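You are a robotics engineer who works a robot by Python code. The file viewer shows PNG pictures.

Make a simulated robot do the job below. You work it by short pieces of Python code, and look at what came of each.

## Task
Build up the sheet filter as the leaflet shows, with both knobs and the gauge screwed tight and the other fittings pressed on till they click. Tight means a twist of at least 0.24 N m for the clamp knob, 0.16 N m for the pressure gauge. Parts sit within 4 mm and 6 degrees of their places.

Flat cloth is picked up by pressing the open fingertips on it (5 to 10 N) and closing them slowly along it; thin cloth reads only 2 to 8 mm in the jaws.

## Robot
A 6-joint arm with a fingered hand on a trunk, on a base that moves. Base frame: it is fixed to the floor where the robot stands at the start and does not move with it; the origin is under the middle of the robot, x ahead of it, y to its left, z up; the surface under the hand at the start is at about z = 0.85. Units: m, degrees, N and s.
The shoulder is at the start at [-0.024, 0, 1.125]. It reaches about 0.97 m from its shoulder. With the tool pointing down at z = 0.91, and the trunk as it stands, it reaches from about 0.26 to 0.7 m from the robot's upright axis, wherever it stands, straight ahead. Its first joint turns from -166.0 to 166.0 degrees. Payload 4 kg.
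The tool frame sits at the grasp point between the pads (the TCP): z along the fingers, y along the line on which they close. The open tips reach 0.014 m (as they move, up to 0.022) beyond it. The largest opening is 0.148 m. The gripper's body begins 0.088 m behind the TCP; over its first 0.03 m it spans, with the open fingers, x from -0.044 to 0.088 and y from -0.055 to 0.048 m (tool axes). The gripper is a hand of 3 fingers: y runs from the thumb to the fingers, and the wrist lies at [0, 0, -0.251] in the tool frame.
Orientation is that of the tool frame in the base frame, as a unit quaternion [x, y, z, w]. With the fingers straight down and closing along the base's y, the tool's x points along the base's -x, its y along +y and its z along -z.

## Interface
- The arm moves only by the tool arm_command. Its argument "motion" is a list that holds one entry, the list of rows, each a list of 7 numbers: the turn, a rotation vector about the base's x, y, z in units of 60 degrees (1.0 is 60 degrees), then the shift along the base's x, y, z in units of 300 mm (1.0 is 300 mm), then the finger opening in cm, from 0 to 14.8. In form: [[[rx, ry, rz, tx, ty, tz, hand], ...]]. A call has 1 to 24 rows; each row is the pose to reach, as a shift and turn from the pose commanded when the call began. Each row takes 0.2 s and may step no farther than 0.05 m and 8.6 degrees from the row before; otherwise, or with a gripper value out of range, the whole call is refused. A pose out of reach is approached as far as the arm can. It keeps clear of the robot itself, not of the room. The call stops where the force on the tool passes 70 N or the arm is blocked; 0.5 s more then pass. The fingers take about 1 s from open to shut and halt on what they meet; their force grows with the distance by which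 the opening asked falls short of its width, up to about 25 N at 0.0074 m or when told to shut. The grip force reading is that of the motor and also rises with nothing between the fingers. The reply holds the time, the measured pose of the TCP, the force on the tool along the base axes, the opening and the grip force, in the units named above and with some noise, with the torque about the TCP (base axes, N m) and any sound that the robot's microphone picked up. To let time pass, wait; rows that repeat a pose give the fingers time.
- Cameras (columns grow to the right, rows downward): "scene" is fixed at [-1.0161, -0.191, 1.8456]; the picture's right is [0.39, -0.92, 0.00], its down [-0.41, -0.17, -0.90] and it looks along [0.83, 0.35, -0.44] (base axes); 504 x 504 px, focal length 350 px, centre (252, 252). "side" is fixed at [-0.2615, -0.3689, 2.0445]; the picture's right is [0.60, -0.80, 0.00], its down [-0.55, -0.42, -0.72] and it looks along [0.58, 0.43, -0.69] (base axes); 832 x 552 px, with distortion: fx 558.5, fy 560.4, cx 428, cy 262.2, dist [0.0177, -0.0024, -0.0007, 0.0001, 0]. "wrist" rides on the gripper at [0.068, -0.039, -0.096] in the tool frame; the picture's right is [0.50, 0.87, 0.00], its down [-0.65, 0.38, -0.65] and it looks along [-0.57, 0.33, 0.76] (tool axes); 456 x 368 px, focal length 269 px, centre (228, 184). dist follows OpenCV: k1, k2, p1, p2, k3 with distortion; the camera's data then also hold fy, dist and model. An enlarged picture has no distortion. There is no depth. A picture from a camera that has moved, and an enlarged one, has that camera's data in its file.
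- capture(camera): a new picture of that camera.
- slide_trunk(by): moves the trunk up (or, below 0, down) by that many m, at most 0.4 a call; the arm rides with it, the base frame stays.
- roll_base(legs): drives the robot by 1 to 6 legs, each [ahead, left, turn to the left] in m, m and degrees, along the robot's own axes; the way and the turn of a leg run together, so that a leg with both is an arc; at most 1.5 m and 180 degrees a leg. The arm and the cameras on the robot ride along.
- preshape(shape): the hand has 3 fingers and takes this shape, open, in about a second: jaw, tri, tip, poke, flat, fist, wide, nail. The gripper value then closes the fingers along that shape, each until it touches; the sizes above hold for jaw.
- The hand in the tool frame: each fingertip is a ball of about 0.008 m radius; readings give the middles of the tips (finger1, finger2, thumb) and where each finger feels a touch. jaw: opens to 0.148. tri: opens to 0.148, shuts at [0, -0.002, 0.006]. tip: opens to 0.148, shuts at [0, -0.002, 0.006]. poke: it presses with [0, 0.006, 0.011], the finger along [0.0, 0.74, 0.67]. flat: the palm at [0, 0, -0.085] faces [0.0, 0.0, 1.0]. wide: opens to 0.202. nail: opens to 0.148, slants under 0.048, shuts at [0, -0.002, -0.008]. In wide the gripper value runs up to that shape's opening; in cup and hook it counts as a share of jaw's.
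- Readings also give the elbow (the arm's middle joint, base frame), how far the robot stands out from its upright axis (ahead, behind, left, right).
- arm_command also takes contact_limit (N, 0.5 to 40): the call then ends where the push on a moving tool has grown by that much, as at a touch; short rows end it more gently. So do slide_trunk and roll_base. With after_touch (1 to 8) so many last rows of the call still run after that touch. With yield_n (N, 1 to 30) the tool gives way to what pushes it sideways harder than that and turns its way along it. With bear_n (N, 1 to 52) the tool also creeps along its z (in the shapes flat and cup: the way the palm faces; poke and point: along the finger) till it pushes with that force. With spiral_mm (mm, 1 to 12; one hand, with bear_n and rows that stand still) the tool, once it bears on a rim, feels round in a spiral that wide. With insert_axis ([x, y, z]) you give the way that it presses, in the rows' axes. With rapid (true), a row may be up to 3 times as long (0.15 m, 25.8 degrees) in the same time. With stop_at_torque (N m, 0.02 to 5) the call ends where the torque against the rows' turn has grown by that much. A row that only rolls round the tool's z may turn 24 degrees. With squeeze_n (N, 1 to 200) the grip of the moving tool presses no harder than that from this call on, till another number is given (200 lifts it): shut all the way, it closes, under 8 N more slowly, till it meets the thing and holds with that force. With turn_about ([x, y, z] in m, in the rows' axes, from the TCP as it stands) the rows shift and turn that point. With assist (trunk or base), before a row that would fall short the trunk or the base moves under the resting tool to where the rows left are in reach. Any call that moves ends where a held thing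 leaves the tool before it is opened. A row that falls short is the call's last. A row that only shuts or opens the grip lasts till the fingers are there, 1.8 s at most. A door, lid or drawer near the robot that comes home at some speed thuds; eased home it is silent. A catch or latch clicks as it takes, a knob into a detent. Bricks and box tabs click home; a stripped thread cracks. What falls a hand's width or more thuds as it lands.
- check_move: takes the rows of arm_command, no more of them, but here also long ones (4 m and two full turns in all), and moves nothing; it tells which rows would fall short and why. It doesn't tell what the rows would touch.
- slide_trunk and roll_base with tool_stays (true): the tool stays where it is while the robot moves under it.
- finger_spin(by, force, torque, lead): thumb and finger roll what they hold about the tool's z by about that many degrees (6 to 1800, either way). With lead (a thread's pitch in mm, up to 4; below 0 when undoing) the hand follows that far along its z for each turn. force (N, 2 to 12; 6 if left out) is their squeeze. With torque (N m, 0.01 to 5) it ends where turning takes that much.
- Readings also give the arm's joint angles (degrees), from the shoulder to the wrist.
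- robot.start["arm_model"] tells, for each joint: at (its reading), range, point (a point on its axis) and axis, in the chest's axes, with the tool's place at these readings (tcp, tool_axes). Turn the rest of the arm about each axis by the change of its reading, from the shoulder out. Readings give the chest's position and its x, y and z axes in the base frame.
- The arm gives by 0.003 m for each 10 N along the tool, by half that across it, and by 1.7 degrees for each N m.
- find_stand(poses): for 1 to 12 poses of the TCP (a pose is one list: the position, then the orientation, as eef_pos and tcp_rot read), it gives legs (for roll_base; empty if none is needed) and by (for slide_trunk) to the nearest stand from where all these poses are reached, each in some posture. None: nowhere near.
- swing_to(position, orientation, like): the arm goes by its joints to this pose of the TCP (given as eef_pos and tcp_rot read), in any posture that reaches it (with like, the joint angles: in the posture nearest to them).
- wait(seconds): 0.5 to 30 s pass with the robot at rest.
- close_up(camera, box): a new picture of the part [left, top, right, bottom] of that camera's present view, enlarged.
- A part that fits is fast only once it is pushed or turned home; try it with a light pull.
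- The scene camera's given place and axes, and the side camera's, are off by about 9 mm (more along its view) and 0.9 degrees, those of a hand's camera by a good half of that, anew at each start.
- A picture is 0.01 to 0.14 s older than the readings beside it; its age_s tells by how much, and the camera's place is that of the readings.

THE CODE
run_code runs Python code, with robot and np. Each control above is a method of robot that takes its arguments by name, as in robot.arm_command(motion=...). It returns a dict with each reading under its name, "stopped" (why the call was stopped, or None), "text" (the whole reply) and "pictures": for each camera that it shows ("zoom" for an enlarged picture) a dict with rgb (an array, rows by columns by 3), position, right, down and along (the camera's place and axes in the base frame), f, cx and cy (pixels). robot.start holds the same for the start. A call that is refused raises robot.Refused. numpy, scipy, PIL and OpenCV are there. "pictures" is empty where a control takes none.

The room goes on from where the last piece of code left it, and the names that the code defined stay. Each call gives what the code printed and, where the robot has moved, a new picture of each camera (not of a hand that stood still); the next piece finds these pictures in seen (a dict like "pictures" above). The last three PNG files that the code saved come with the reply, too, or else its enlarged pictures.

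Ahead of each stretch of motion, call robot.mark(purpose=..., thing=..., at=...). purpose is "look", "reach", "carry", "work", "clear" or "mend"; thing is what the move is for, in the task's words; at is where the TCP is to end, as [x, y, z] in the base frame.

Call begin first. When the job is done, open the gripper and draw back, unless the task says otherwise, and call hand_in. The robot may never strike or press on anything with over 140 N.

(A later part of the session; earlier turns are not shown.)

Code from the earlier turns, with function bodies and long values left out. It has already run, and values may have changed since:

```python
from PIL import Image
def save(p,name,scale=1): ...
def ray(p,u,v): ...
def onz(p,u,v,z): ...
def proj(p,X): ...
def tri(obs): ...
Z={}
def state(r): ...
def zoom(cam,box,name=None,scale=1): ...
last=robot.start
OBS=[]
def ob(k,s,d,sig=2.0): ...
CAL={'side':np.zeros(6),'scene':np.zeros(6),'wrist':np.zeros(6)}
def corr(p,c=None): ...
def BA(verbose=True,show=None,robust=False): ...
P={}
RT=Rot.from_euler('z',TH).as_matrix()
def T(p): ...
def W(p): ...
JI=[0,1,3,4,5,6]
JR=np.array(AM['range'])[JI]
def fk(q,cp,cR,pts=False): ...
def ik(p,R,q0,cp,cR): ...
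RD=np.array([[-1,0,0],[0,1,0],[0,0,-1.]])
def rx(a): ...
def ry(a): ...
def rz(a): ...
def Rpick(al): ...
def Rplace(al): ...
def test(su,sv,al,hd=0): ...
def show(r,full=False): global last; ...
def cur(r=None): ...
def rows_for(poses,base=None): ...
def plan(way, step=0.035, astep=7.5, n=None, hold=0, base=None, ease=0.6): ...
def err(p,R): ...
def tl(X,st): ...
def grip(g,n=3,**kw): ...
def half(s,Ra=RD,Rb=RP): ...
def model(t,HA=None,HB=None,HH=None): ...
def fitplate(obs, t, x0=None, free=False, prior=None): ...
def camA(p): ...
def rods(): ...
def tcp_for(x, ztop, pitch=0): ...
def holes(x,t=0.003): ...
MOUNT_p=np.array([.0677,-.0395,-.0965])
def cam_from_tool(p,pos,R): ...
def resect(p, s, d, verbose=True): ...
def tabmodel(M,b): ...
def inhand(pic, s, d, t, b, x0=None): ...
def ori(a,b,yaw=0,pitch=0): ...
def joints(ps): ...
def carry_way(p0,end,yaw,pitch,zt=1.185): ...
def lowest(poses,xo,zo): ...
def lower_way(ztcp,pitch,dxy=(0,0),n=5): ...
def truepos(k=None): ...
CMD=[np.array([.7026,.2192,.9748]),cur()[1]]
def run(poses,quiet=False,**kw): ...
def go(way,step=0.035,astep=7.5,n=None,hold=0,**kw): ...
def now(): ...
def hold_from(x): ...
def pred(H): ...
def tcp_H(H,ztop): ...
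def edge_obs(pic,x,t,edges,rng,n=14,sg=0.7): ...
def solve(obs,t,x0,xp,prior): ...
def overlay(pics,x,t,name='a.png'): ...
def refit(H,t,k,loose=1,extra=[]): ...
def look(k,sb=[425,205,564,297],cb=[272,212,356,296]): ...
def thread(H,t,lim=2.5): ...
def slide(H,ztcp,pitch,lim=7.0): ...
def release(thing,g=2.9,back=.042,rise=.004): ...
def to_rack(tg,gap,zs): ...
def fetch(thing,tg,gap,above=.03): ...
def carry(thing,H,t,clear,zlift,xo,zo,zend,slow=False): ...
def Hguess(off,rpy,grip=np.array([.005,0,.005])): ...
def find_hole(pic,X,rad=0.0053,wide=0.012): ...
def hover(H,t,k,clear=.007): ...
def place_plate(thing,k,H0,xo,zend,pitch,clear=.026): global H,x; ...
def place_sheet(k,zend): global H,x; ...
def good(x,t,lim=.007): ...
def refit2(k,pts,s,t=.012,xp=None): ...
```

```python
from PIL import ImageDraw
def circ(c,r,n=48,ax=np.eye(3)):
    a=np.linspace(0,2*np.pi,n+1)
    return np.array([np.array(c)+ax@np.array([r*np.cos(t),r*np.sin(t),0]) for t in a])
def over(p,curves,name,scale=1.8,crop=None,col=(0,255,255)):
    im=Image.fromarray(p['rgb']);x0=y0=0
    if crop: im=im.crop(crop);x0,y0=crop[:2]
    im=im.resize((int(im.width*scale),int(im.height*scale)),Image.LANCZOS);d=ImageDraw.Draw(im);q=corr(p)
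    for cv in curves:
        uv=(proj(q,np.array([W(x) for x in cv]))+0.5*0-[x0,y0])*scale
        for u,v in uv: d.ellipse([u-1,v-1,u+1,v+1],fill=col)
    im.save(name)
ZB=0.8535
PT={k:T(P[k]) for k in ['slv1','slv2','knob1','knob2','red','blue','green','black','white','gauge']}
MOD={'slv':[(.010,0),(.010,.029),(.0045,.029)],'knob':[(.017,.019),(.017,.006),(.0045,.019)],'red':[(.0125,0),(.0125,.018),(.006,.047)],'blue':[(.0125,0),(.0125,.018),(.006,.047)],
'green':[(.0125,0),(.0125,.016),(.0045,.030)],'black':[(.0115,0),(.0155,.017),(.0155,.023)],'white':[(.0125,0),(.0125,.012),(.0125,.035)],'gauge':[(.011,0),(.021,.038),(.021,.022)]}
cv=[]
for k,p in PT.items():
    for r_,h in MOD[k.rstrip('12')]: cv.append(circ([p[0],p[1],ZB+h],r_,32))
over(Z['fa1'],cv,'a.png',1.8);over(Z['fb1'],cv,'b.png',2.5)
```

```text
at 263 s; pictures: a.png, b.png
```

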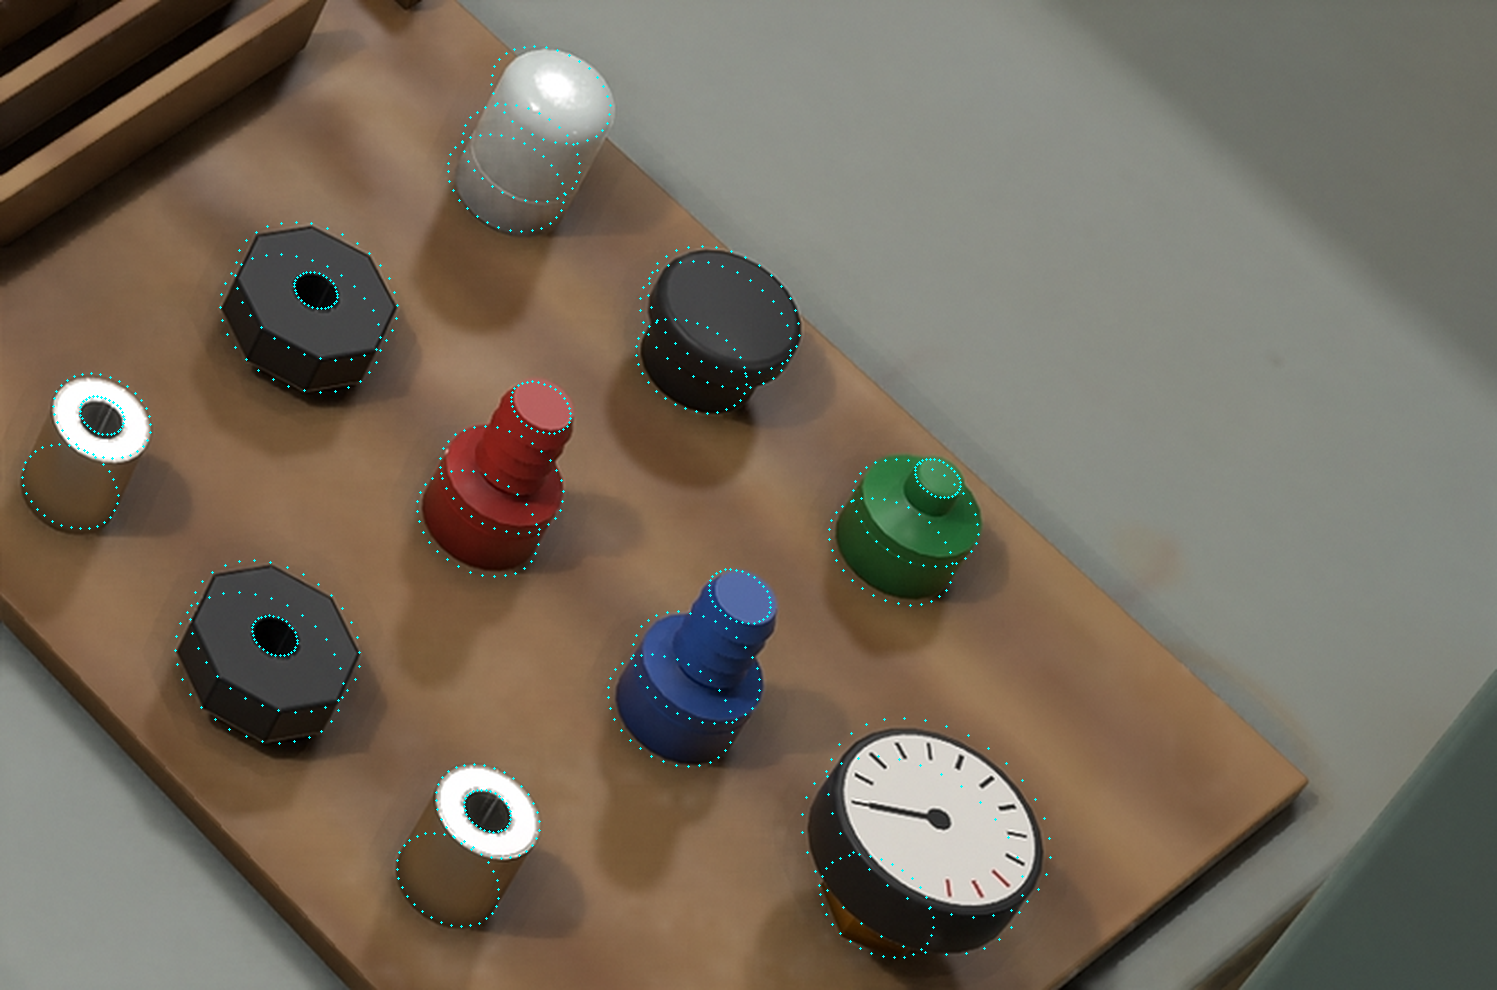

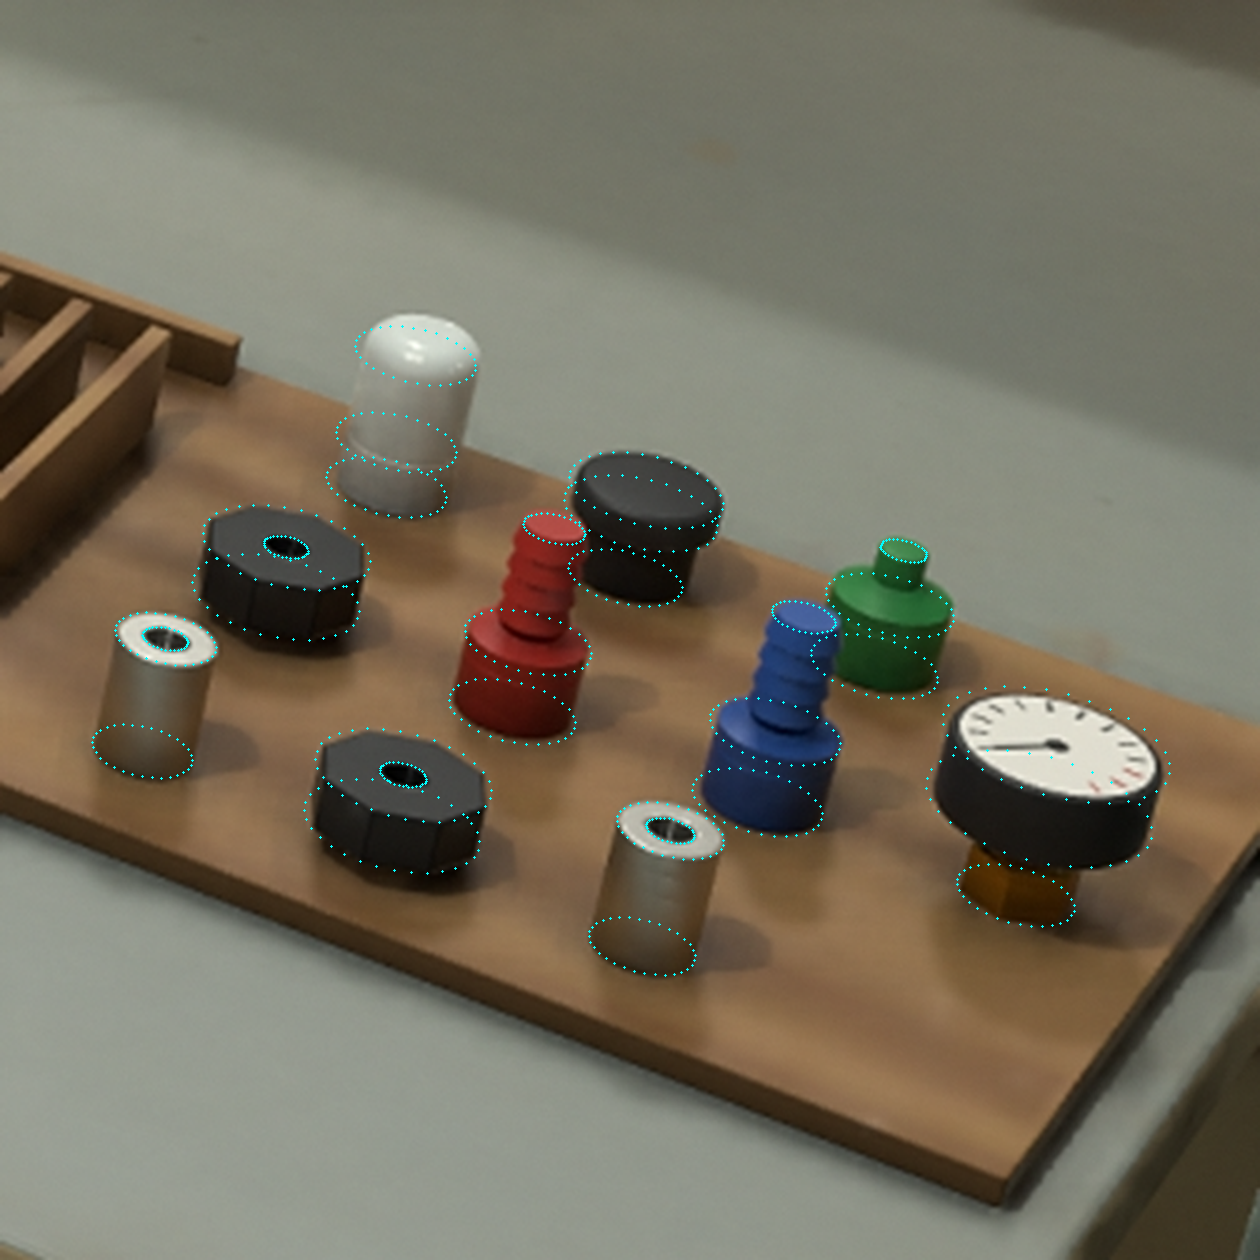

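```python
RG=rz(-90)@RD
print(np.round(RG,2)); print(np.round(CMD[1],2))
PT['white']=PT['white']+[0,-.0012,0]
tg=PT['slv1']+[0,0,-.004]
R0=CMD[1]
way=[([.562,.46,.995],half(.12,R0,RG),3.6),([.585,.22,1.04],half(.6,R0,RG),3.6),([tg[0]-.006,tg[1]+.025,.965],half(.96,R0,RG),3.6),([tg[0],tg[1],tg[2]+.04],RG,3.6)]
ps=plan(way,step=.04,base=tuple(CMD));print(len(ps));joints(ps)
print(robot.check_move(motion=[rows_for(ps[:24],tuple(CMD))])['text'])
rods_=[T(P['rodR']),T(P['rodL'])]
for p in [rods_[0]+[0,0,.05],rods_[1]+[0,0,.05],[.728,.624,.90],[.728,.624,1.0],[.772,-.2,.95]]:
    joints([(np.array(p),RG,0)]*2)
```

```text
[[-0.  1.  0.]
 [ 1.  0.  0.]
 [ 0.  0. -1.]]
[[ 0.02 -0.07  1.  ]
 [-1.    0.    0.02]
 [-0.   -1.   -0.07]]
28
max joint step [31. 20. 12. 49. 49. 76.] min|J5| 3.0 end [  28.   30.  101. -164.  -41. -172.] 0.8295
would fall short: row 4, 5, 6, 7, 8, 9, 10, 11, 12, 13, 14, 15, 16, 17, 18, 19, 20, 21, 22, 23, 24 (row 4: joint 3 at its end (1 is at the shoulder); short by 0.003 m and 1.0 degrees; another posture of the arm reaches the last pose; with assist the robot looks for a place from which the rows are in reach)
fingertips at the last pose, as now bent (base frame): [[0.596, -0.231, 0.989], [0.572, -0.264, 0.979], [0.553, -0.226, 0.985]]
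max joint step [0. 0. 0. 0. 0. 0.] min|J5| 56.0 end [ -20.   25.   90. -164.  -56. -169.] 0.2785
max joint step [0. 0. 0. 0. 0. 0.] min|J5| 64.0 end [ -32.   37.   70. -164.  -64. -155.] 0.3038
max joint step [0. 0. 0. 0. 0. 0.] min|J5| 58.0 end [ -34.   57.   55. -164.  -58. -154.] 0.3048
max joint step [0. 0. 0. 0. 0. 0.] min|J5| 72.0 end [ -34.   52.   47. -164.  -72. -151.] 0.3135
max joint step [0. 0. 0. 0. 0. 0.] min|J5| 101.0 end [  34.   77.    2. -164. -101. -172.] 0.6899
at 263 s; pictures: scene, wrist, side
```

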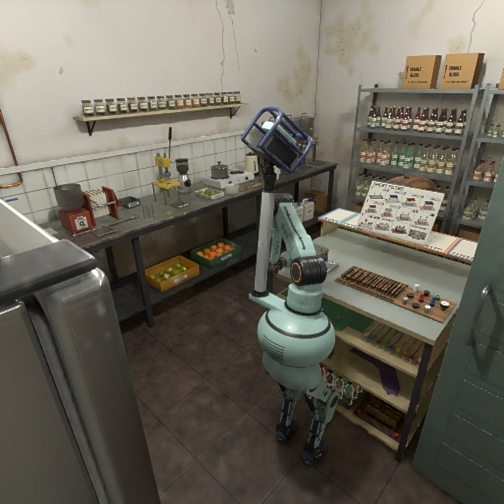

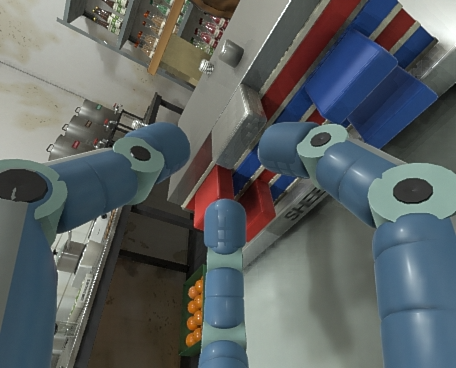

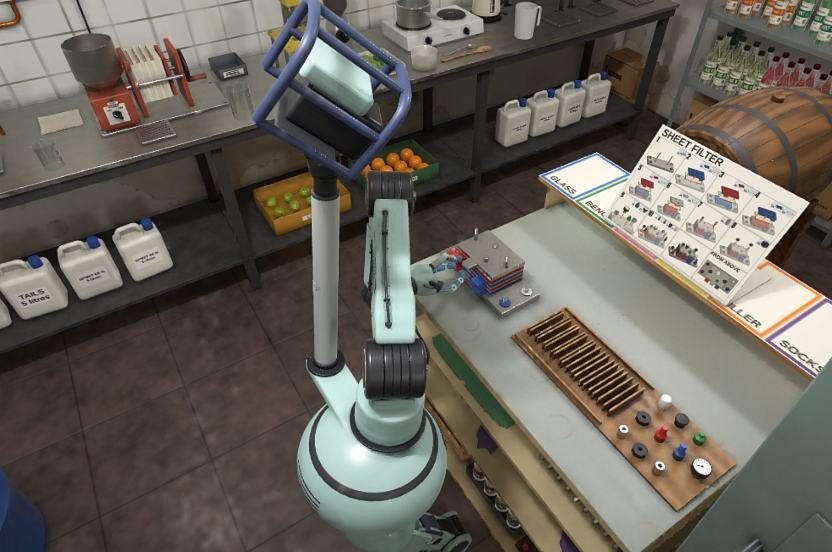

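```python
def chest(): return T(last['chest position']),RT.T@np.array(last['chest axes']).T
def qnow(): return np.array(last['joint angles'])[JI]
def solve(p,R,q6=-35):
    cp,cR=chest(); p=np.array(p)
    az=np.degrees(np.arctan2(p[1]-cp[1],p[0]-cp[0]))-0
    return ik(p,R,np.array([-az,30,80,0,60,q6]),cp,cR)
print(qnow(),JR)
for nm,p in [('slv1',[tg[0],tg[1],tg[2]+.04]),('rodR',rods_[0]+[0,0,.05]),('rodL',rods_[1]+[0,0,.05]),('sbl',[.728,.624,.90]),('sbl',[.728,.624,1.0]),('green',[.772,-.2,.95])]:
    q,e=solve(p,RG);print(nm,q.round(),round(e,4))
qe,_=solve([tg[0],tg[1],tg[2]+.04],RG);cp,cR=chest();q0=qnow()
for s in np.linspace(0,1,11):
    p,R=fk(q0+(qe-q0)*s,cp,cR);print(round(s,1),p.round(3),R[:,2].round(2),R[:,1].round(2))
```

```text
[ -64.6   50.8  129.  -116.    93.3   -0.4] [[-164.  164.]
 [ -84.  118.]
 [   2.  147.]
 [-164.  164.]
 [-115.  115.]
 [-172.  172.]]
slv1 [ 32.  31. 100.   6.  42. -35.] 0.0
rodR [-28.  27.  84.  -4.  62.  30.] 0.0
rodL [-39.  41.  60.  -5.  73.  41.] 0.0
sbl [-40.  64.  37.  -5.  73.  42.] 0.0
sbl [-41.  61.  28.  -5.  86.  41.] 0.0
green [ 33.  56.  45.   4.  73. -34.] 0.0
0.0 [0.568 0.493 0.95 ] [ 1.    0.02 -0.07] [-0.07 -0.   -1.  ]
0.1 [0.615 0.389 0.942] [ 0.93 -0.35 -0.13] [-0.14  0.02 -0.99]
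0.2 [0.63  0.288 0.931] [ 0.72 -0.66 -0.21] [-0.19  0.11 -0.98]
0.3 [0.619 0.201 0.919] [ 0.43 -0.85 -0.31] [-0.18  0.25 -0.95]
0.4 [0.595 0.137 0.905] [ 0.12 -0.9  -0.42] [-0.1   0.41 -0.91]
0.5 [0.57  0.094 0.891] [-0.16 -0.82 -0.54] [ 0.06  0.54 -0.84]
0.6 [0.557 0.066 0.88 ] [-0.36 -0.64 -0.68] [ 0.29  0.61 -0.74]
0.7 [0.56  0.044 0.873] [-0.43 -0.42 -0.8 ] [ 0.55  0.58 -0.6 ]
0.8 [0.579 0.015 0.875] [-0.37 -0.21 -0.9 ] [ 0.78  0.46 -0.43]
0.9 [ 0.607 -0.03   0.89 ] [-0.22 -0.05 -0.97] [ 0.94  0.25 -0.22]
1.0 [ 0.635 -0.096  0.919] [ 0.  0. -1.] [ 1.  0. -0.]
at 263 s; pictures: none, as the robot has not moved
```

```python
def Rs_(s,g): return rz(-90*g)@half(s,R0,RD)
way=[([.572,.46,1.0],Rs_(.13,.04),3.6),([.59,.33,1.05],Rs_(.42,.28),3.6),([.60,.17,1.05],Rs_(.72,.6),3.6),([tg[0]-.006,tg[1]+.03,.965],Rs_(.98,.96),3.6),([tg[0],tg[1],tg[2]+.04],RG,3.6)]
ps=plan(way,step=.04,astep=8,base=tuple(CMD));print(len(ps));joints(ps)
cp,cR=chest();q=qnow()
for p,R,g in ps:
    q,e=ik(p,R,q,cp,cR);print(p.round(3),q.round(),round(e,3))
print(robot.check_move(motion=[rows_for(ps[:24],tuple(CMD))])['text'])
```

```text
28
max joint step [6. 6. 3. 6. 5. 3.] min|J5| 42.0 end [ 32.  31. 100.   6.  42. -35.] 0.0
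[0.567 0.488 0.96 ] [ -65.   48.  130. -113.   91.   -0.] 0.0
[0.569 0.475 0.982] [ -66.   42.  130. -108.   86.   -2.] 0.0
[0.572 0.461 0.999] [ -65.   37.  130. -102.   82.   -3.] 0.0
[0.574 0.445 1.01 ] [-65.  33. 129. -97.  79.  -5.] 0.0
[0.577 0.428 1.021] [-63.  30. 128. -91.  77.  -6.] 0.0
[0.58  0.409 1.03 ] [-62.  27. 127. -86.  75.  -7.] 0.0
[0.583 0.39  1.038] [-59.  24. 126. -81.  74.  -9.] 0.0
[0.586 0.37  1.044] [-57.  21. 125. -76.  72. -11.] 0.0
[0.588 0.351 1.048] [-54.  19. 124. -71.  71. -13.] 0.0
[0.59  0.331 1.05 ] [-50.  17. 123. -66.  69. -14.] 0.0
[0.591 0.312 1.05 ] [-47.  16. 122. -62.  68. -14.] 0.0
[0.593 0.293 1.05 ] [-44.  14. 121. -58.  67. -13.] 0.0
[0.594 0.274 1.05 ] [-40.  13. 120. -54.  66. -14.] 0.0
[0.595 0.256 1.05 ] [-36.  12. 120. -50.  64. -14.] 0.0
[0.596 0.236 1.05 ] [-31.  11. 119. -46.  63. -15.] 0.0
[0.597 0.216 1.05 ] [-27.  10. 118. -42.  62. -16.] 0.0
[0.598 0.194 1.05 ] [-21.   9. 117. -37.  61. -18.] 0.0
[0.6   0.171 1.05 ] [-16.   9. 116. -32.  60. -21.] 0.0
[0.602 0.144 1.048] [-10.   8. 115. -29.  58. -22.] 0.0
[0.605 0.114 1.043] [ -4.   8. 115. -25.  56. -23.] 0.0
[0.609 0.082 1.035] [  2.   9. 114. -21.  53. -25.] 0.0
[0.613 0.049 1.024] [  9.  11. 113. -17.  51. -27.] 0.0
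[0.617 0.016 1.011] [ 15.  14. 111. -12.  49. -30.] 0.0
[ 0.621 -0.016  0.996] [ 20.  17. 108.  -7.  48. -32.] 0.0
[ 0.626 -0.045  0.98 ] [ 25.  21. 105.  -2.  47. -34.] 0.0
[ 0.63  -0.069  0.962] [ 29.  25. 103.   3.  46. -35.] 0.0
[ 0.633 -0.089  0.933] [ 31.  29. 101.   5.  44. -35.] 0.0
[ 0.635 -0.096  0.919] [ 32.  31. 100.   6.  42. -35.] 0.0
every row is in reach
fingertips at the last pose, as now bent (base frame): [[0.589, -0.218, 0.986], [0.587, -0.259, 0.991], [0.551, -0.236, 0.991]]
at 263 s; pictures: scene, wrist, side
```

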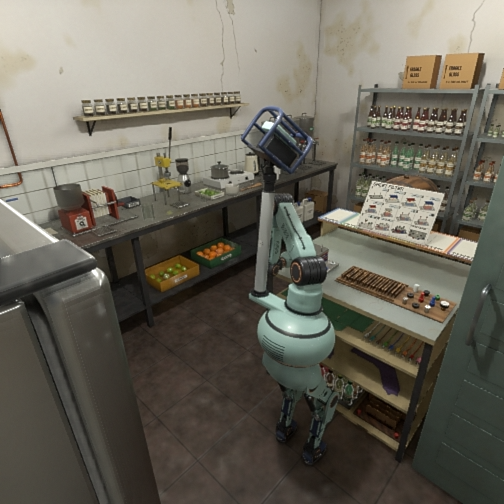

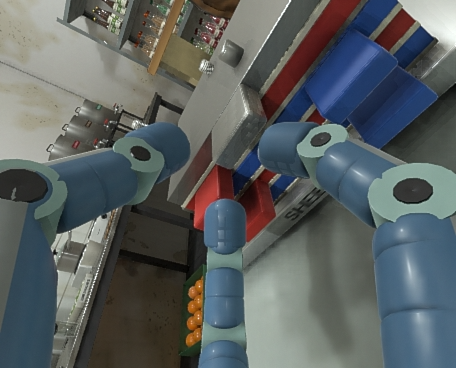

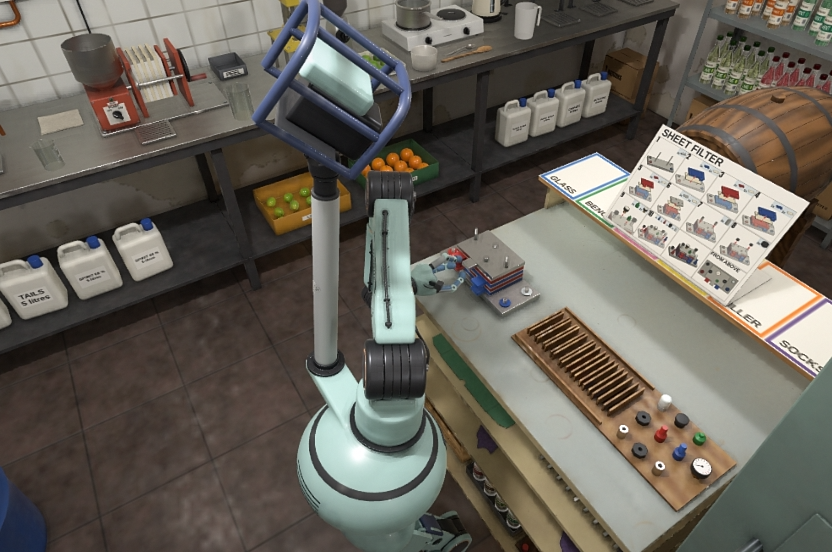

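```python
robot.mark(purpose='reach',thing='first sleeve',at=W(tg).tolist())
r=run(ps,quiet=True)
def lookF(k,sb=[600,385,739,477]):
    Z['w'+k]=zoom('wrist',[0,0,456,368]);Z['si'+k]=zoom('side',sb)
def modcurves(keys):
    cv=[]
    for k in keys:
        p=PT[k]
        for r_,h in MOD[k.rstrip('12')]: cv.append(circ([p[0],p[1],ZB+h],r_,32))
    return cv
lookF('50')
over(Z['w50'],modcurves(PT),'a.png',2.6);save(Z['si50'],'b.png',1.3)
```

```text
t 266.8 T [0.5979 0.2548 1.0486] F [ 0.2 -0.2 -0.2] M [-0.    0.04  0.02] gap 0.0356 gf 0.1 stop None
t 270.1 T [ 0.6376 -0.095   0.9189] F [-0.1 -0.5 -0.5] M [-0.01 -0.    0.  ] gap 0.0356 gf 0.0 stop None
    reading-cmd mm [2.6 1.  0.2] camera-cmd [ 2.9  1.7 -0.5] [-0.17 -0.44  0.22]
at 270 s; pictures: scene, wrist, side, a.png, b.png
```

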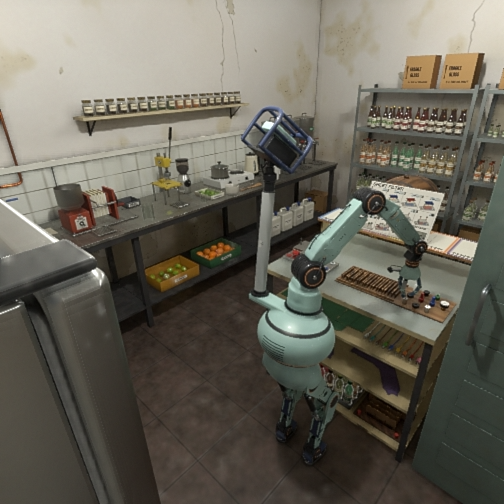

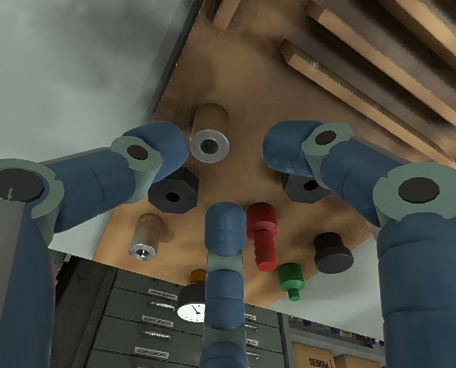

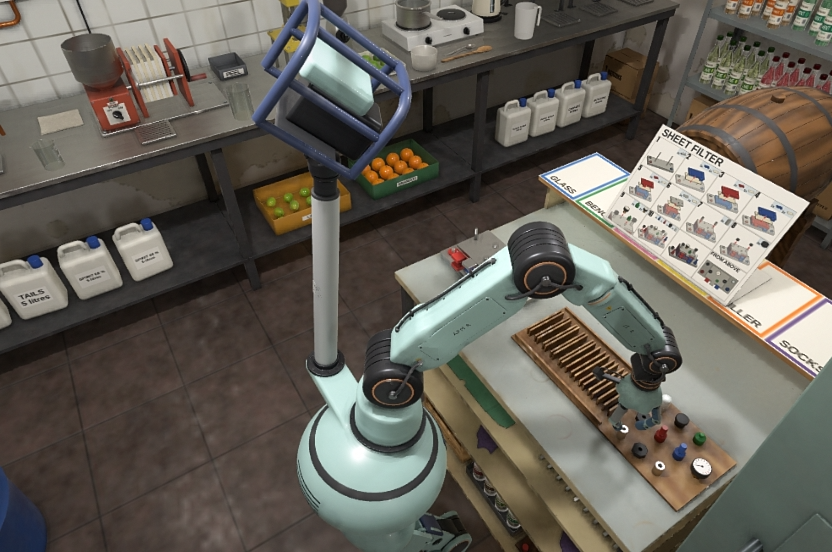

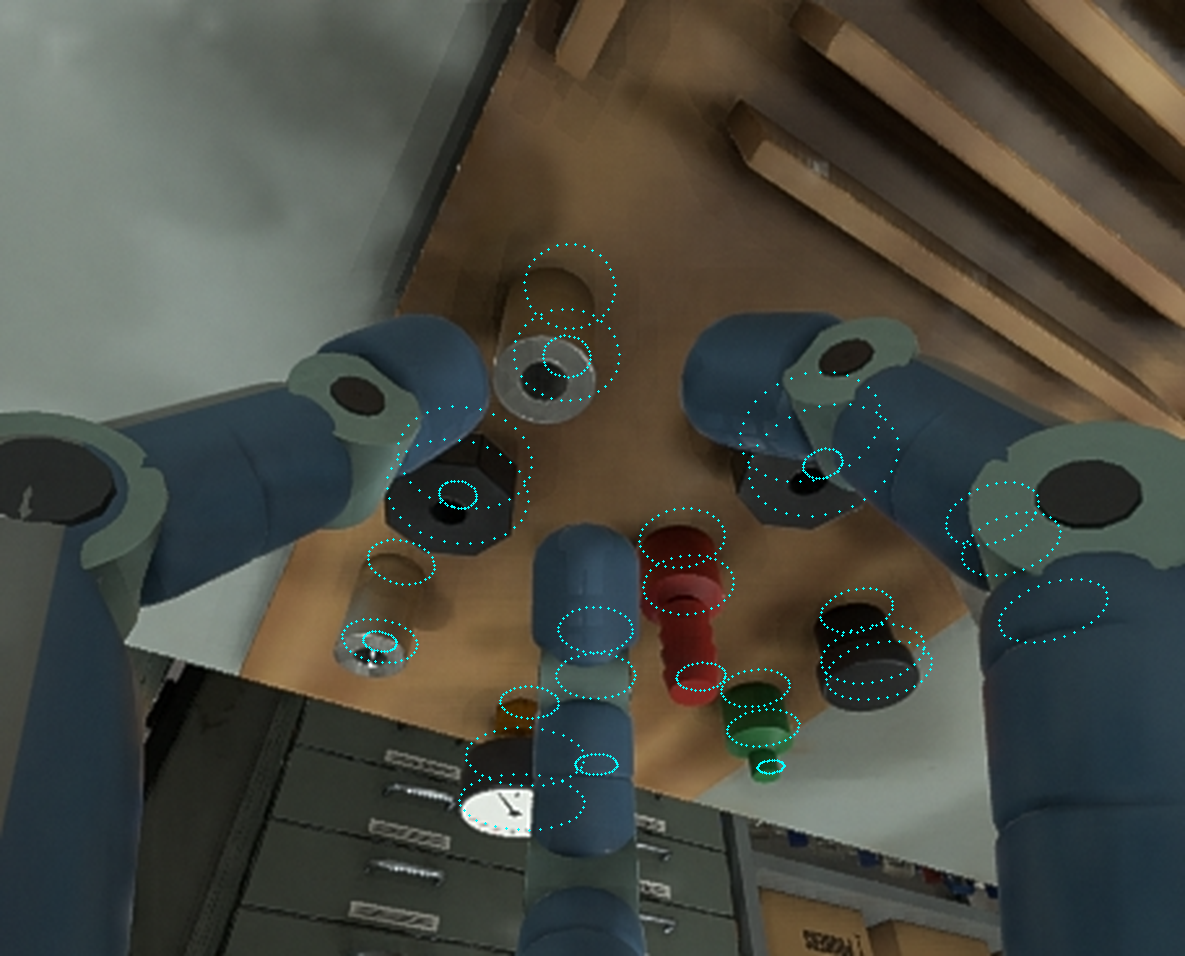

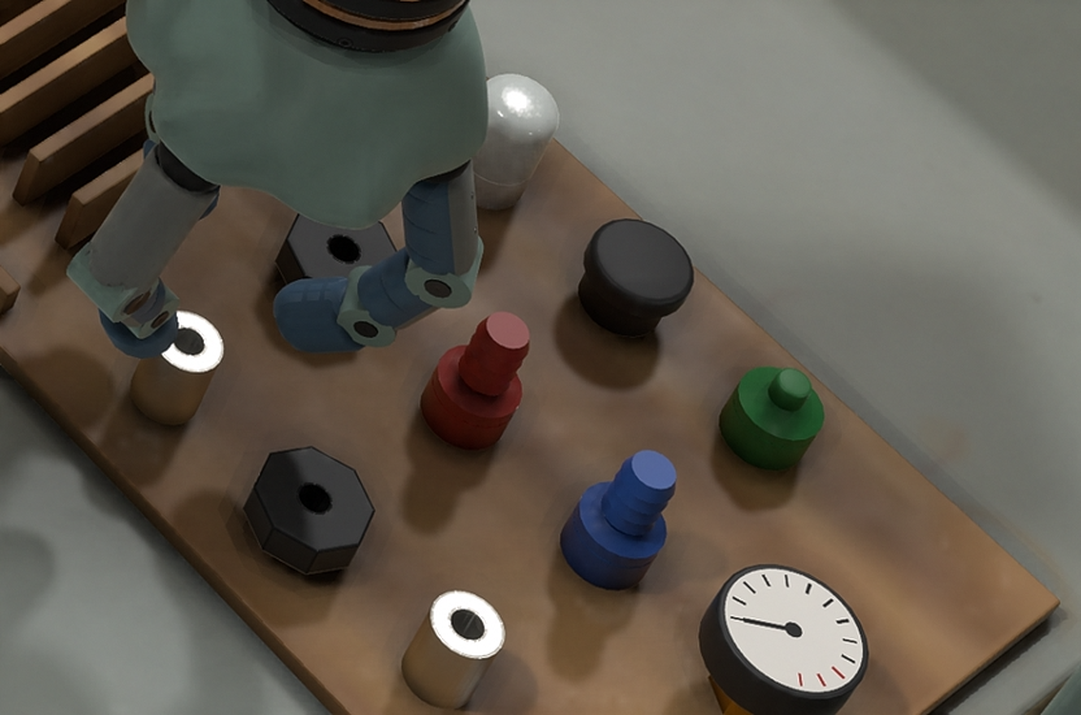

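```python
print(CAL)
Z['w50z']=zoom('wrist',[110,90,370,330],'a.png',2.6)
```

```text
{'side': array([ 0.0021, -0.0029,  0.0116,  0.0109,  0.0006,  0.0029]), 'scene': array([ 0.0003,  0.0015, -0.0078, -0.0001, -0.0025,  0.0216]), 'wrist': array([ 0.0019, -0.0036,  0.0181,  0.0025,  0.002 , -0.0025])}
at 270 s; pictures: a.png
```

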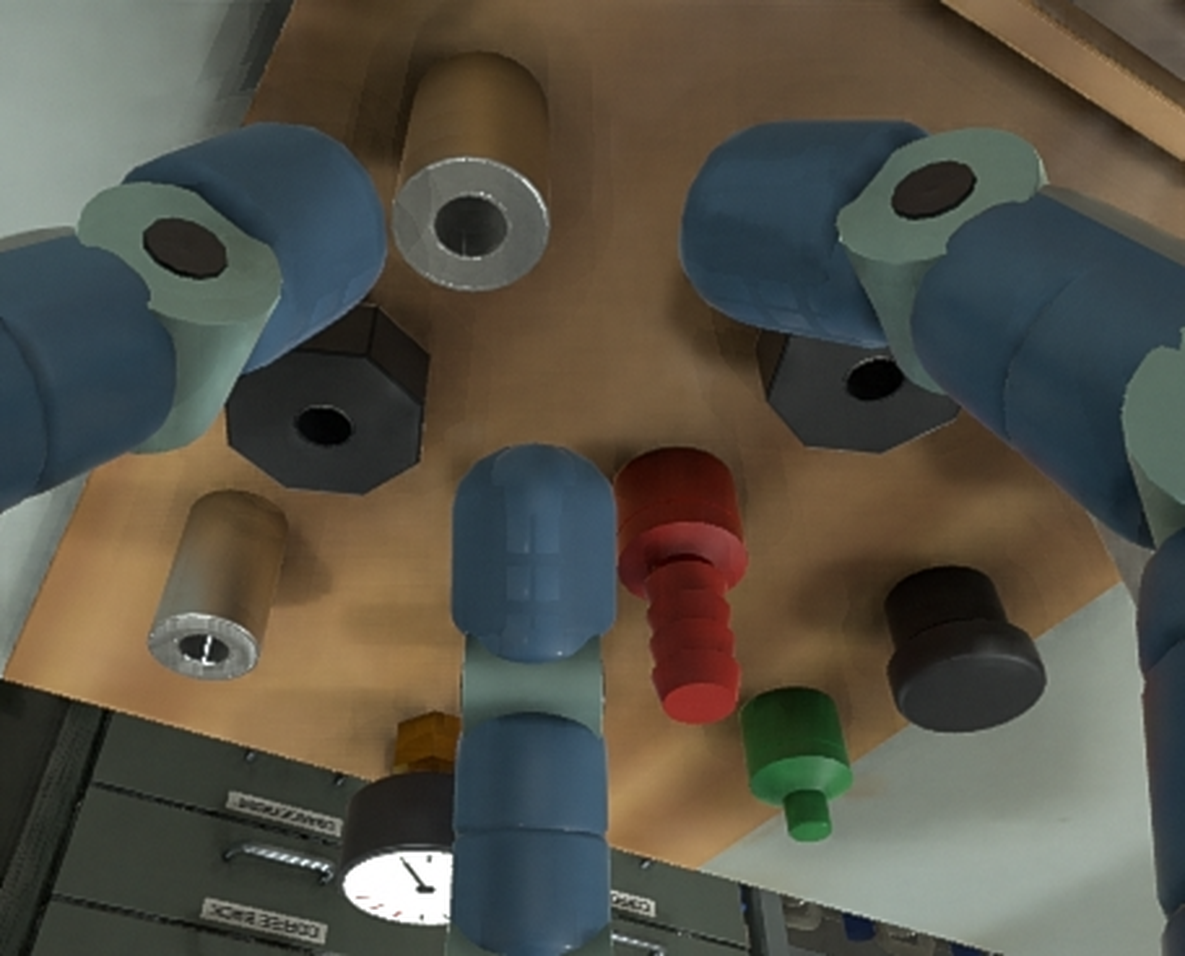

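```python
import copy
P_old=copy.deepcopy(P);CAL_old=copy.deepcopy(CAL)
ob('w50z',2.6,dict(slv1=(471,226),knob2=(324,426),slv2=(203,650),knob1=(874,379),red=(698,702),green=(811,831),black=(968,688),gauge=(425,888),brdFR=(5,680),brdBR=(698,866)),3)
ob('fa1',1.8,dict(slv1=(102,420),knob1=(316,291),knob2=(275,637),slv2=(488,812),red=(544,405),blue=(745,598),green=(939,478),black=(725,308),gauge=(938,819),brdBR=(1307,782)),2)
ob('fb1',2.5,dict(slv1=(167,640),knob1=(287,547),knob2=(404,775),slv2=(670,830),red=(555,527),blue=(807,617),green=(903,551),black=(648,487),gauge=(1056,746),brdFR=(1001,1182)),3)
BA(show=[],robust=True)
for k in ['slv1','slv2','knob1','knob2','red','blue','green','black','white','gauge','brdFR','brdBR','rodR','rodL','sblue','sred','swhite','sblack']: print(k,T(P[k]).round(4),(1000*T(P[k]-P_old[k])).round(1))
```

```text
side [ 3.7295 -2.4059 10.4073] [ 0.5969 -0.0486  0.0112] sd [1.8 2.2 1.1] [0.08 0.06 0.05]
scene [ 5.9773 -0.2893 -8.6145] [-0.0706 -0.2762  1.0911] sd [2.4 2.8 1.5] [0.07 0.07 0.06]
wrist [ 1.2869 -4.1184 14.303 ] [ 0.1407  0.1873 -0.3064] sd [0.3 0.3 0.4] [0.03 0.04 0.03]
fa1 rms 0.31 []
fb1 rms 0.46 []
sc2 rms 0.49 []
sc3 rms 0.43 []
sc5 rms 0.43 []
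sc_base rms 0.44 []
sc_fit rms 0.48 []
sc_rack rms 0.43 []
si1_base rms 0.46 []
si2 rms 0.41 []
si3 rms 0.79 []
si5 rms 0.47 []
si5b rms 0.44 []
si_base rms 0.75 []
si_fit rms 0.49 []
si_rack rms 0.60 [('slv1', [-0.3, 2.8])]
w0_base rms 0.95 [('swhite', [0.9, 2.6])]
w0_plates rms 0.51 []
w0_sheets rms 0.46 []
w1_plates rms 0.70 []
w1_sheets rms 0.83 [('rodR', [-0.2, 4.0])]
w2 rms 0.58 []
w3 rms 0.55 []
w4 rms 0.52 []
w50z rms 0.72 []
w5b rms 0.17 []
w5c rms 0.29 []
slv1 [ 0.6314 -0.0988  0.8881] [-3.6 -2.8  5.4]
slv2 [ 0.6318 -0.2023  0.8881] [-2.5 -1.9  5.3]
knob1 [ 0.7008 -0.0983  0.8772] [-2.6 -1.9  4.6]
knob2 [ 0.6315 -0.1504  0.8772] [-2.1 -2.   4.7]
red [ 0.701  -0.1504  0.9051] [-1.5 -1.5  4. ]
blue [ 0.7012 -0.2017  0.9051] [-1.5 -1.9  4. ]
green [ 0.7706 -0.2016  0.8874] [-1.3 -1.   4.1]
black [ 0.7697 -0.1493  0.8811] [-2.1 -1.3  4. ]
white [ 0.7714 -0.0962  0.8988] [-2.4 -1.5  4.3]
gauge [ 0.7016 -0.2525  0.896 ] [-2.2 -1.4  4.6]
brdFR [ 0.6032 -0.2824  0.857 ] [-0.2 -1.2  3.4]
brdBR [ 0.8007 -0.2816  0.857 ] [-0.6 -0.5  3.4]
rodR [0.6889 0.42   0.9895] [-3.  -2.4  2.6]
rodL [0.6865 0.5638 0.9895] [-3.5 -3.1  2.6]
sblue [0.6504 0.3642 0.8865] [-2.7 -2.6  3. ]
sred [0.6455 0.619  0.8865] [-3.5 -3.8  3. ]
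swhite [0.73   0.3655 0.8865] [-3.  -2.5  3. ]
sblack [0.7244 0.6202 0.8865] [-3.8 -3.7  3. ]
at 270 s; pictures: none, as the robot has not moved
```

```python
print([o for o in OBS if o[1].startswith('tip') or o[1] in('f1_d','f1_m','t_d','t_m')])
print(last['fingertips'])
def tipcurves(pic,r=0.008):
    st=pic['st'];q=corr(pic);cv=[]
    pos=st['pos'] if pic['cam']!='wrist' else pic['position']-st['R']@MOUNT_p
    g=last['finger_gap'];rr=.008+g/2
    for t in [[rr*.866,rr*.5,.006],[-rr*.866,rr*.5,.006],[0,-rr,.006]]:
        c=pos+st['R']@np.array(t);d=c-q['position'];d/=np.linalg.norm(d);a=np.cross(d,[0,0,1]);a/=np.linalg.norm(a);b=np.cross(d,a)
        cv.append(circ(T(c),r,32,RT.T@np.stack([a,b,d],1)))
    cv.append(np.array([T(pos+st['R']@np.array([0,0,z])) for z in np.arange(-.004,.06,.005)]))
    return cv
CAL_new=copy.deepcopy(CAL)
over(Z['w50z'],tipcurves(Z['w50z'],.01),'a.png',2.2)
over(Z['si50'],tipcurves(Z['si50'],.01),'c.png',3,crop=[30,130,400,380])
CAL.update(copy.deepcopy(CAL_old))
over(Z['w50z'],tipcurves(Z['w50z'],.01),'b.png',2.2)
CAL.update(copy.deepcopy(CAL_new))
```

```text
[('w3', 't_d', 155.66666666666666, 159.0, 1.0), ('w3', 't_m', 43.666666666666664, 189.33333333333334, 1.0), ('w3', 'f1_d', 302.0, 147.0, 1.0), ('w3', 'f1_m', 389.3333333333333, 194.33333333333334, 1.0), ('sc3', 't_d', 182.5, 258.0, 0.75), ('sc3', 't_m', 206.0, 237.0, 0.75), ('sc3', 'f1_d', 126.0, 259.0, 0.75), ('sc3', 'f1_m', 116.0, 230.5, 0.75), ('si3', 't_d', 361.3333333333333, 323.3333333333333, 1.0), ('si3', 't_m', 404.0, 308.0, 1.0), ('si3', 'f1_d', 250.0, 296.6666666666667, 1.0), ('si3', 'f1_m', 227.33333333333334, 246.66666666666666, 1.0), ('w3', 'tipT', 182.66666666666666, 151.66666666666666, 4.0), ('w3', 'tip1', 265.0, 155.33333333333334, 4.0), ('w3', 'tip2', 225.33333333333334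, 209.33333333333334, 4.0), ('sc3', 'tipT', 174.5, 271.5, 2.0), ('sc3', 'tip1', 135.0, 269.0, 2.0), ('sc3', 'tip2', 154.0, 254.5, 2.0), ('si3', 'tipT', 350.6666666666667, 339.3333333333333, 3.3333333333333335), ('si3', 'tip1', 279.3333333333333, 310.6666666666667, 3.3333333333333335), ('si3', 'tip2', 336.0, 278.0, 3.3333333333333335)]
[[0.023, 0.013, 0.0057], [-0.0231, 0.0134, 0.0059], [-0.0003, -0.0257, 0.0061]]
at 270 s; pictures: a.png, c.png, b.png
```

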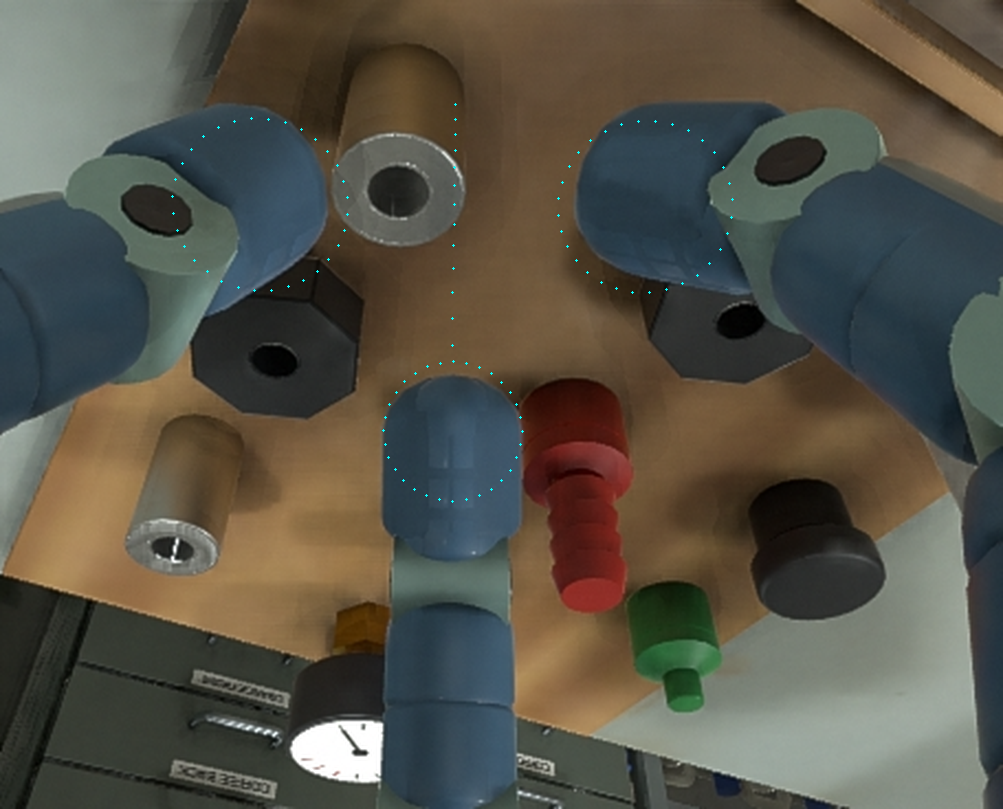

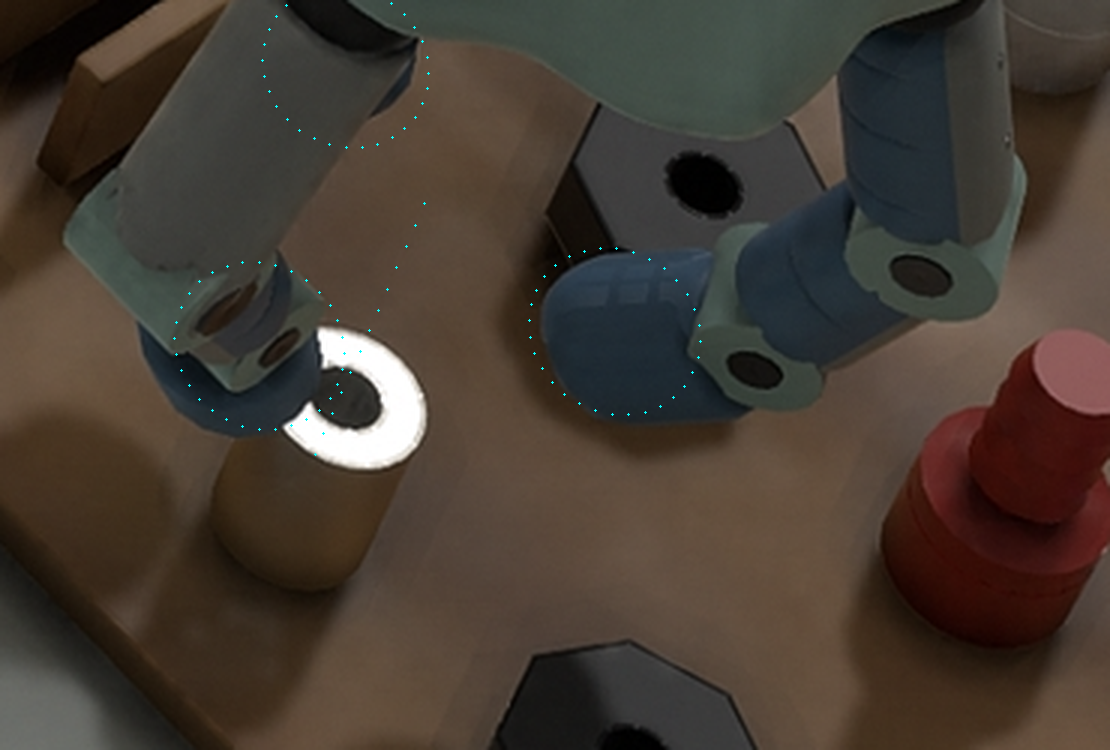

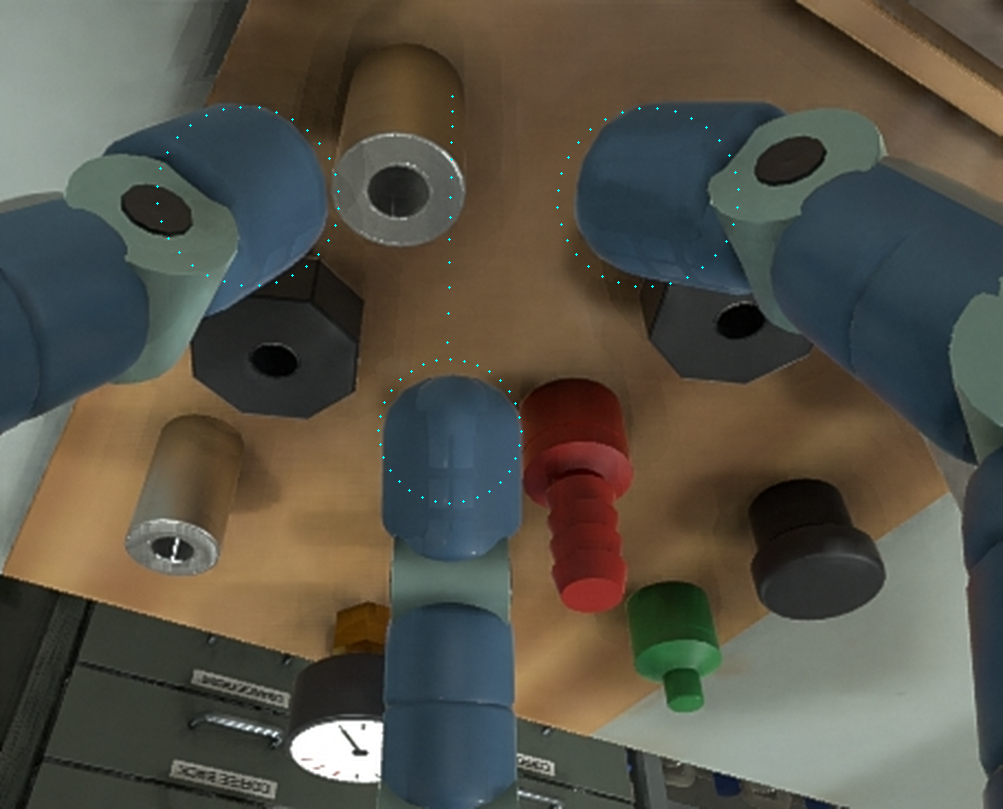

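```python
PT={k:T(P[k]) for k in PT};PT['white']=PT['white']+[0,-.001,0];ZB=0.858
tg=PT['slv1']+[0,0,-.004]
robot.mark(purpose='reach',thing='first sleeve',at=W(tg).tolist())
r=go([(tg+[0,0,.022],RG,3.6),(tg,RG,3.6)],step=.007,contact_limit=3.0,quiet=True)
lookF('51')
over(Z['w51'],modcurves(PT)+tipcurves(Z['w51']),'a.png',2.6);save(Z['si51'],'b.png',1.3)
```

```text
t 272.0 T [ 0.6331 -0.0977  0.8835] F [0.2 0.5 0.3] M [0.04 0.   0.  ] gap 0.0356 gf 0.0 stop None
    reading-cmd mm [ 1.7  1.1 -0.6] camera-cmd [ 2.9  0.7 -1.4] [-0.17 -0.44  0.13]
at 272 s; pictures: scene, wrist, side, a.png, b.png
```

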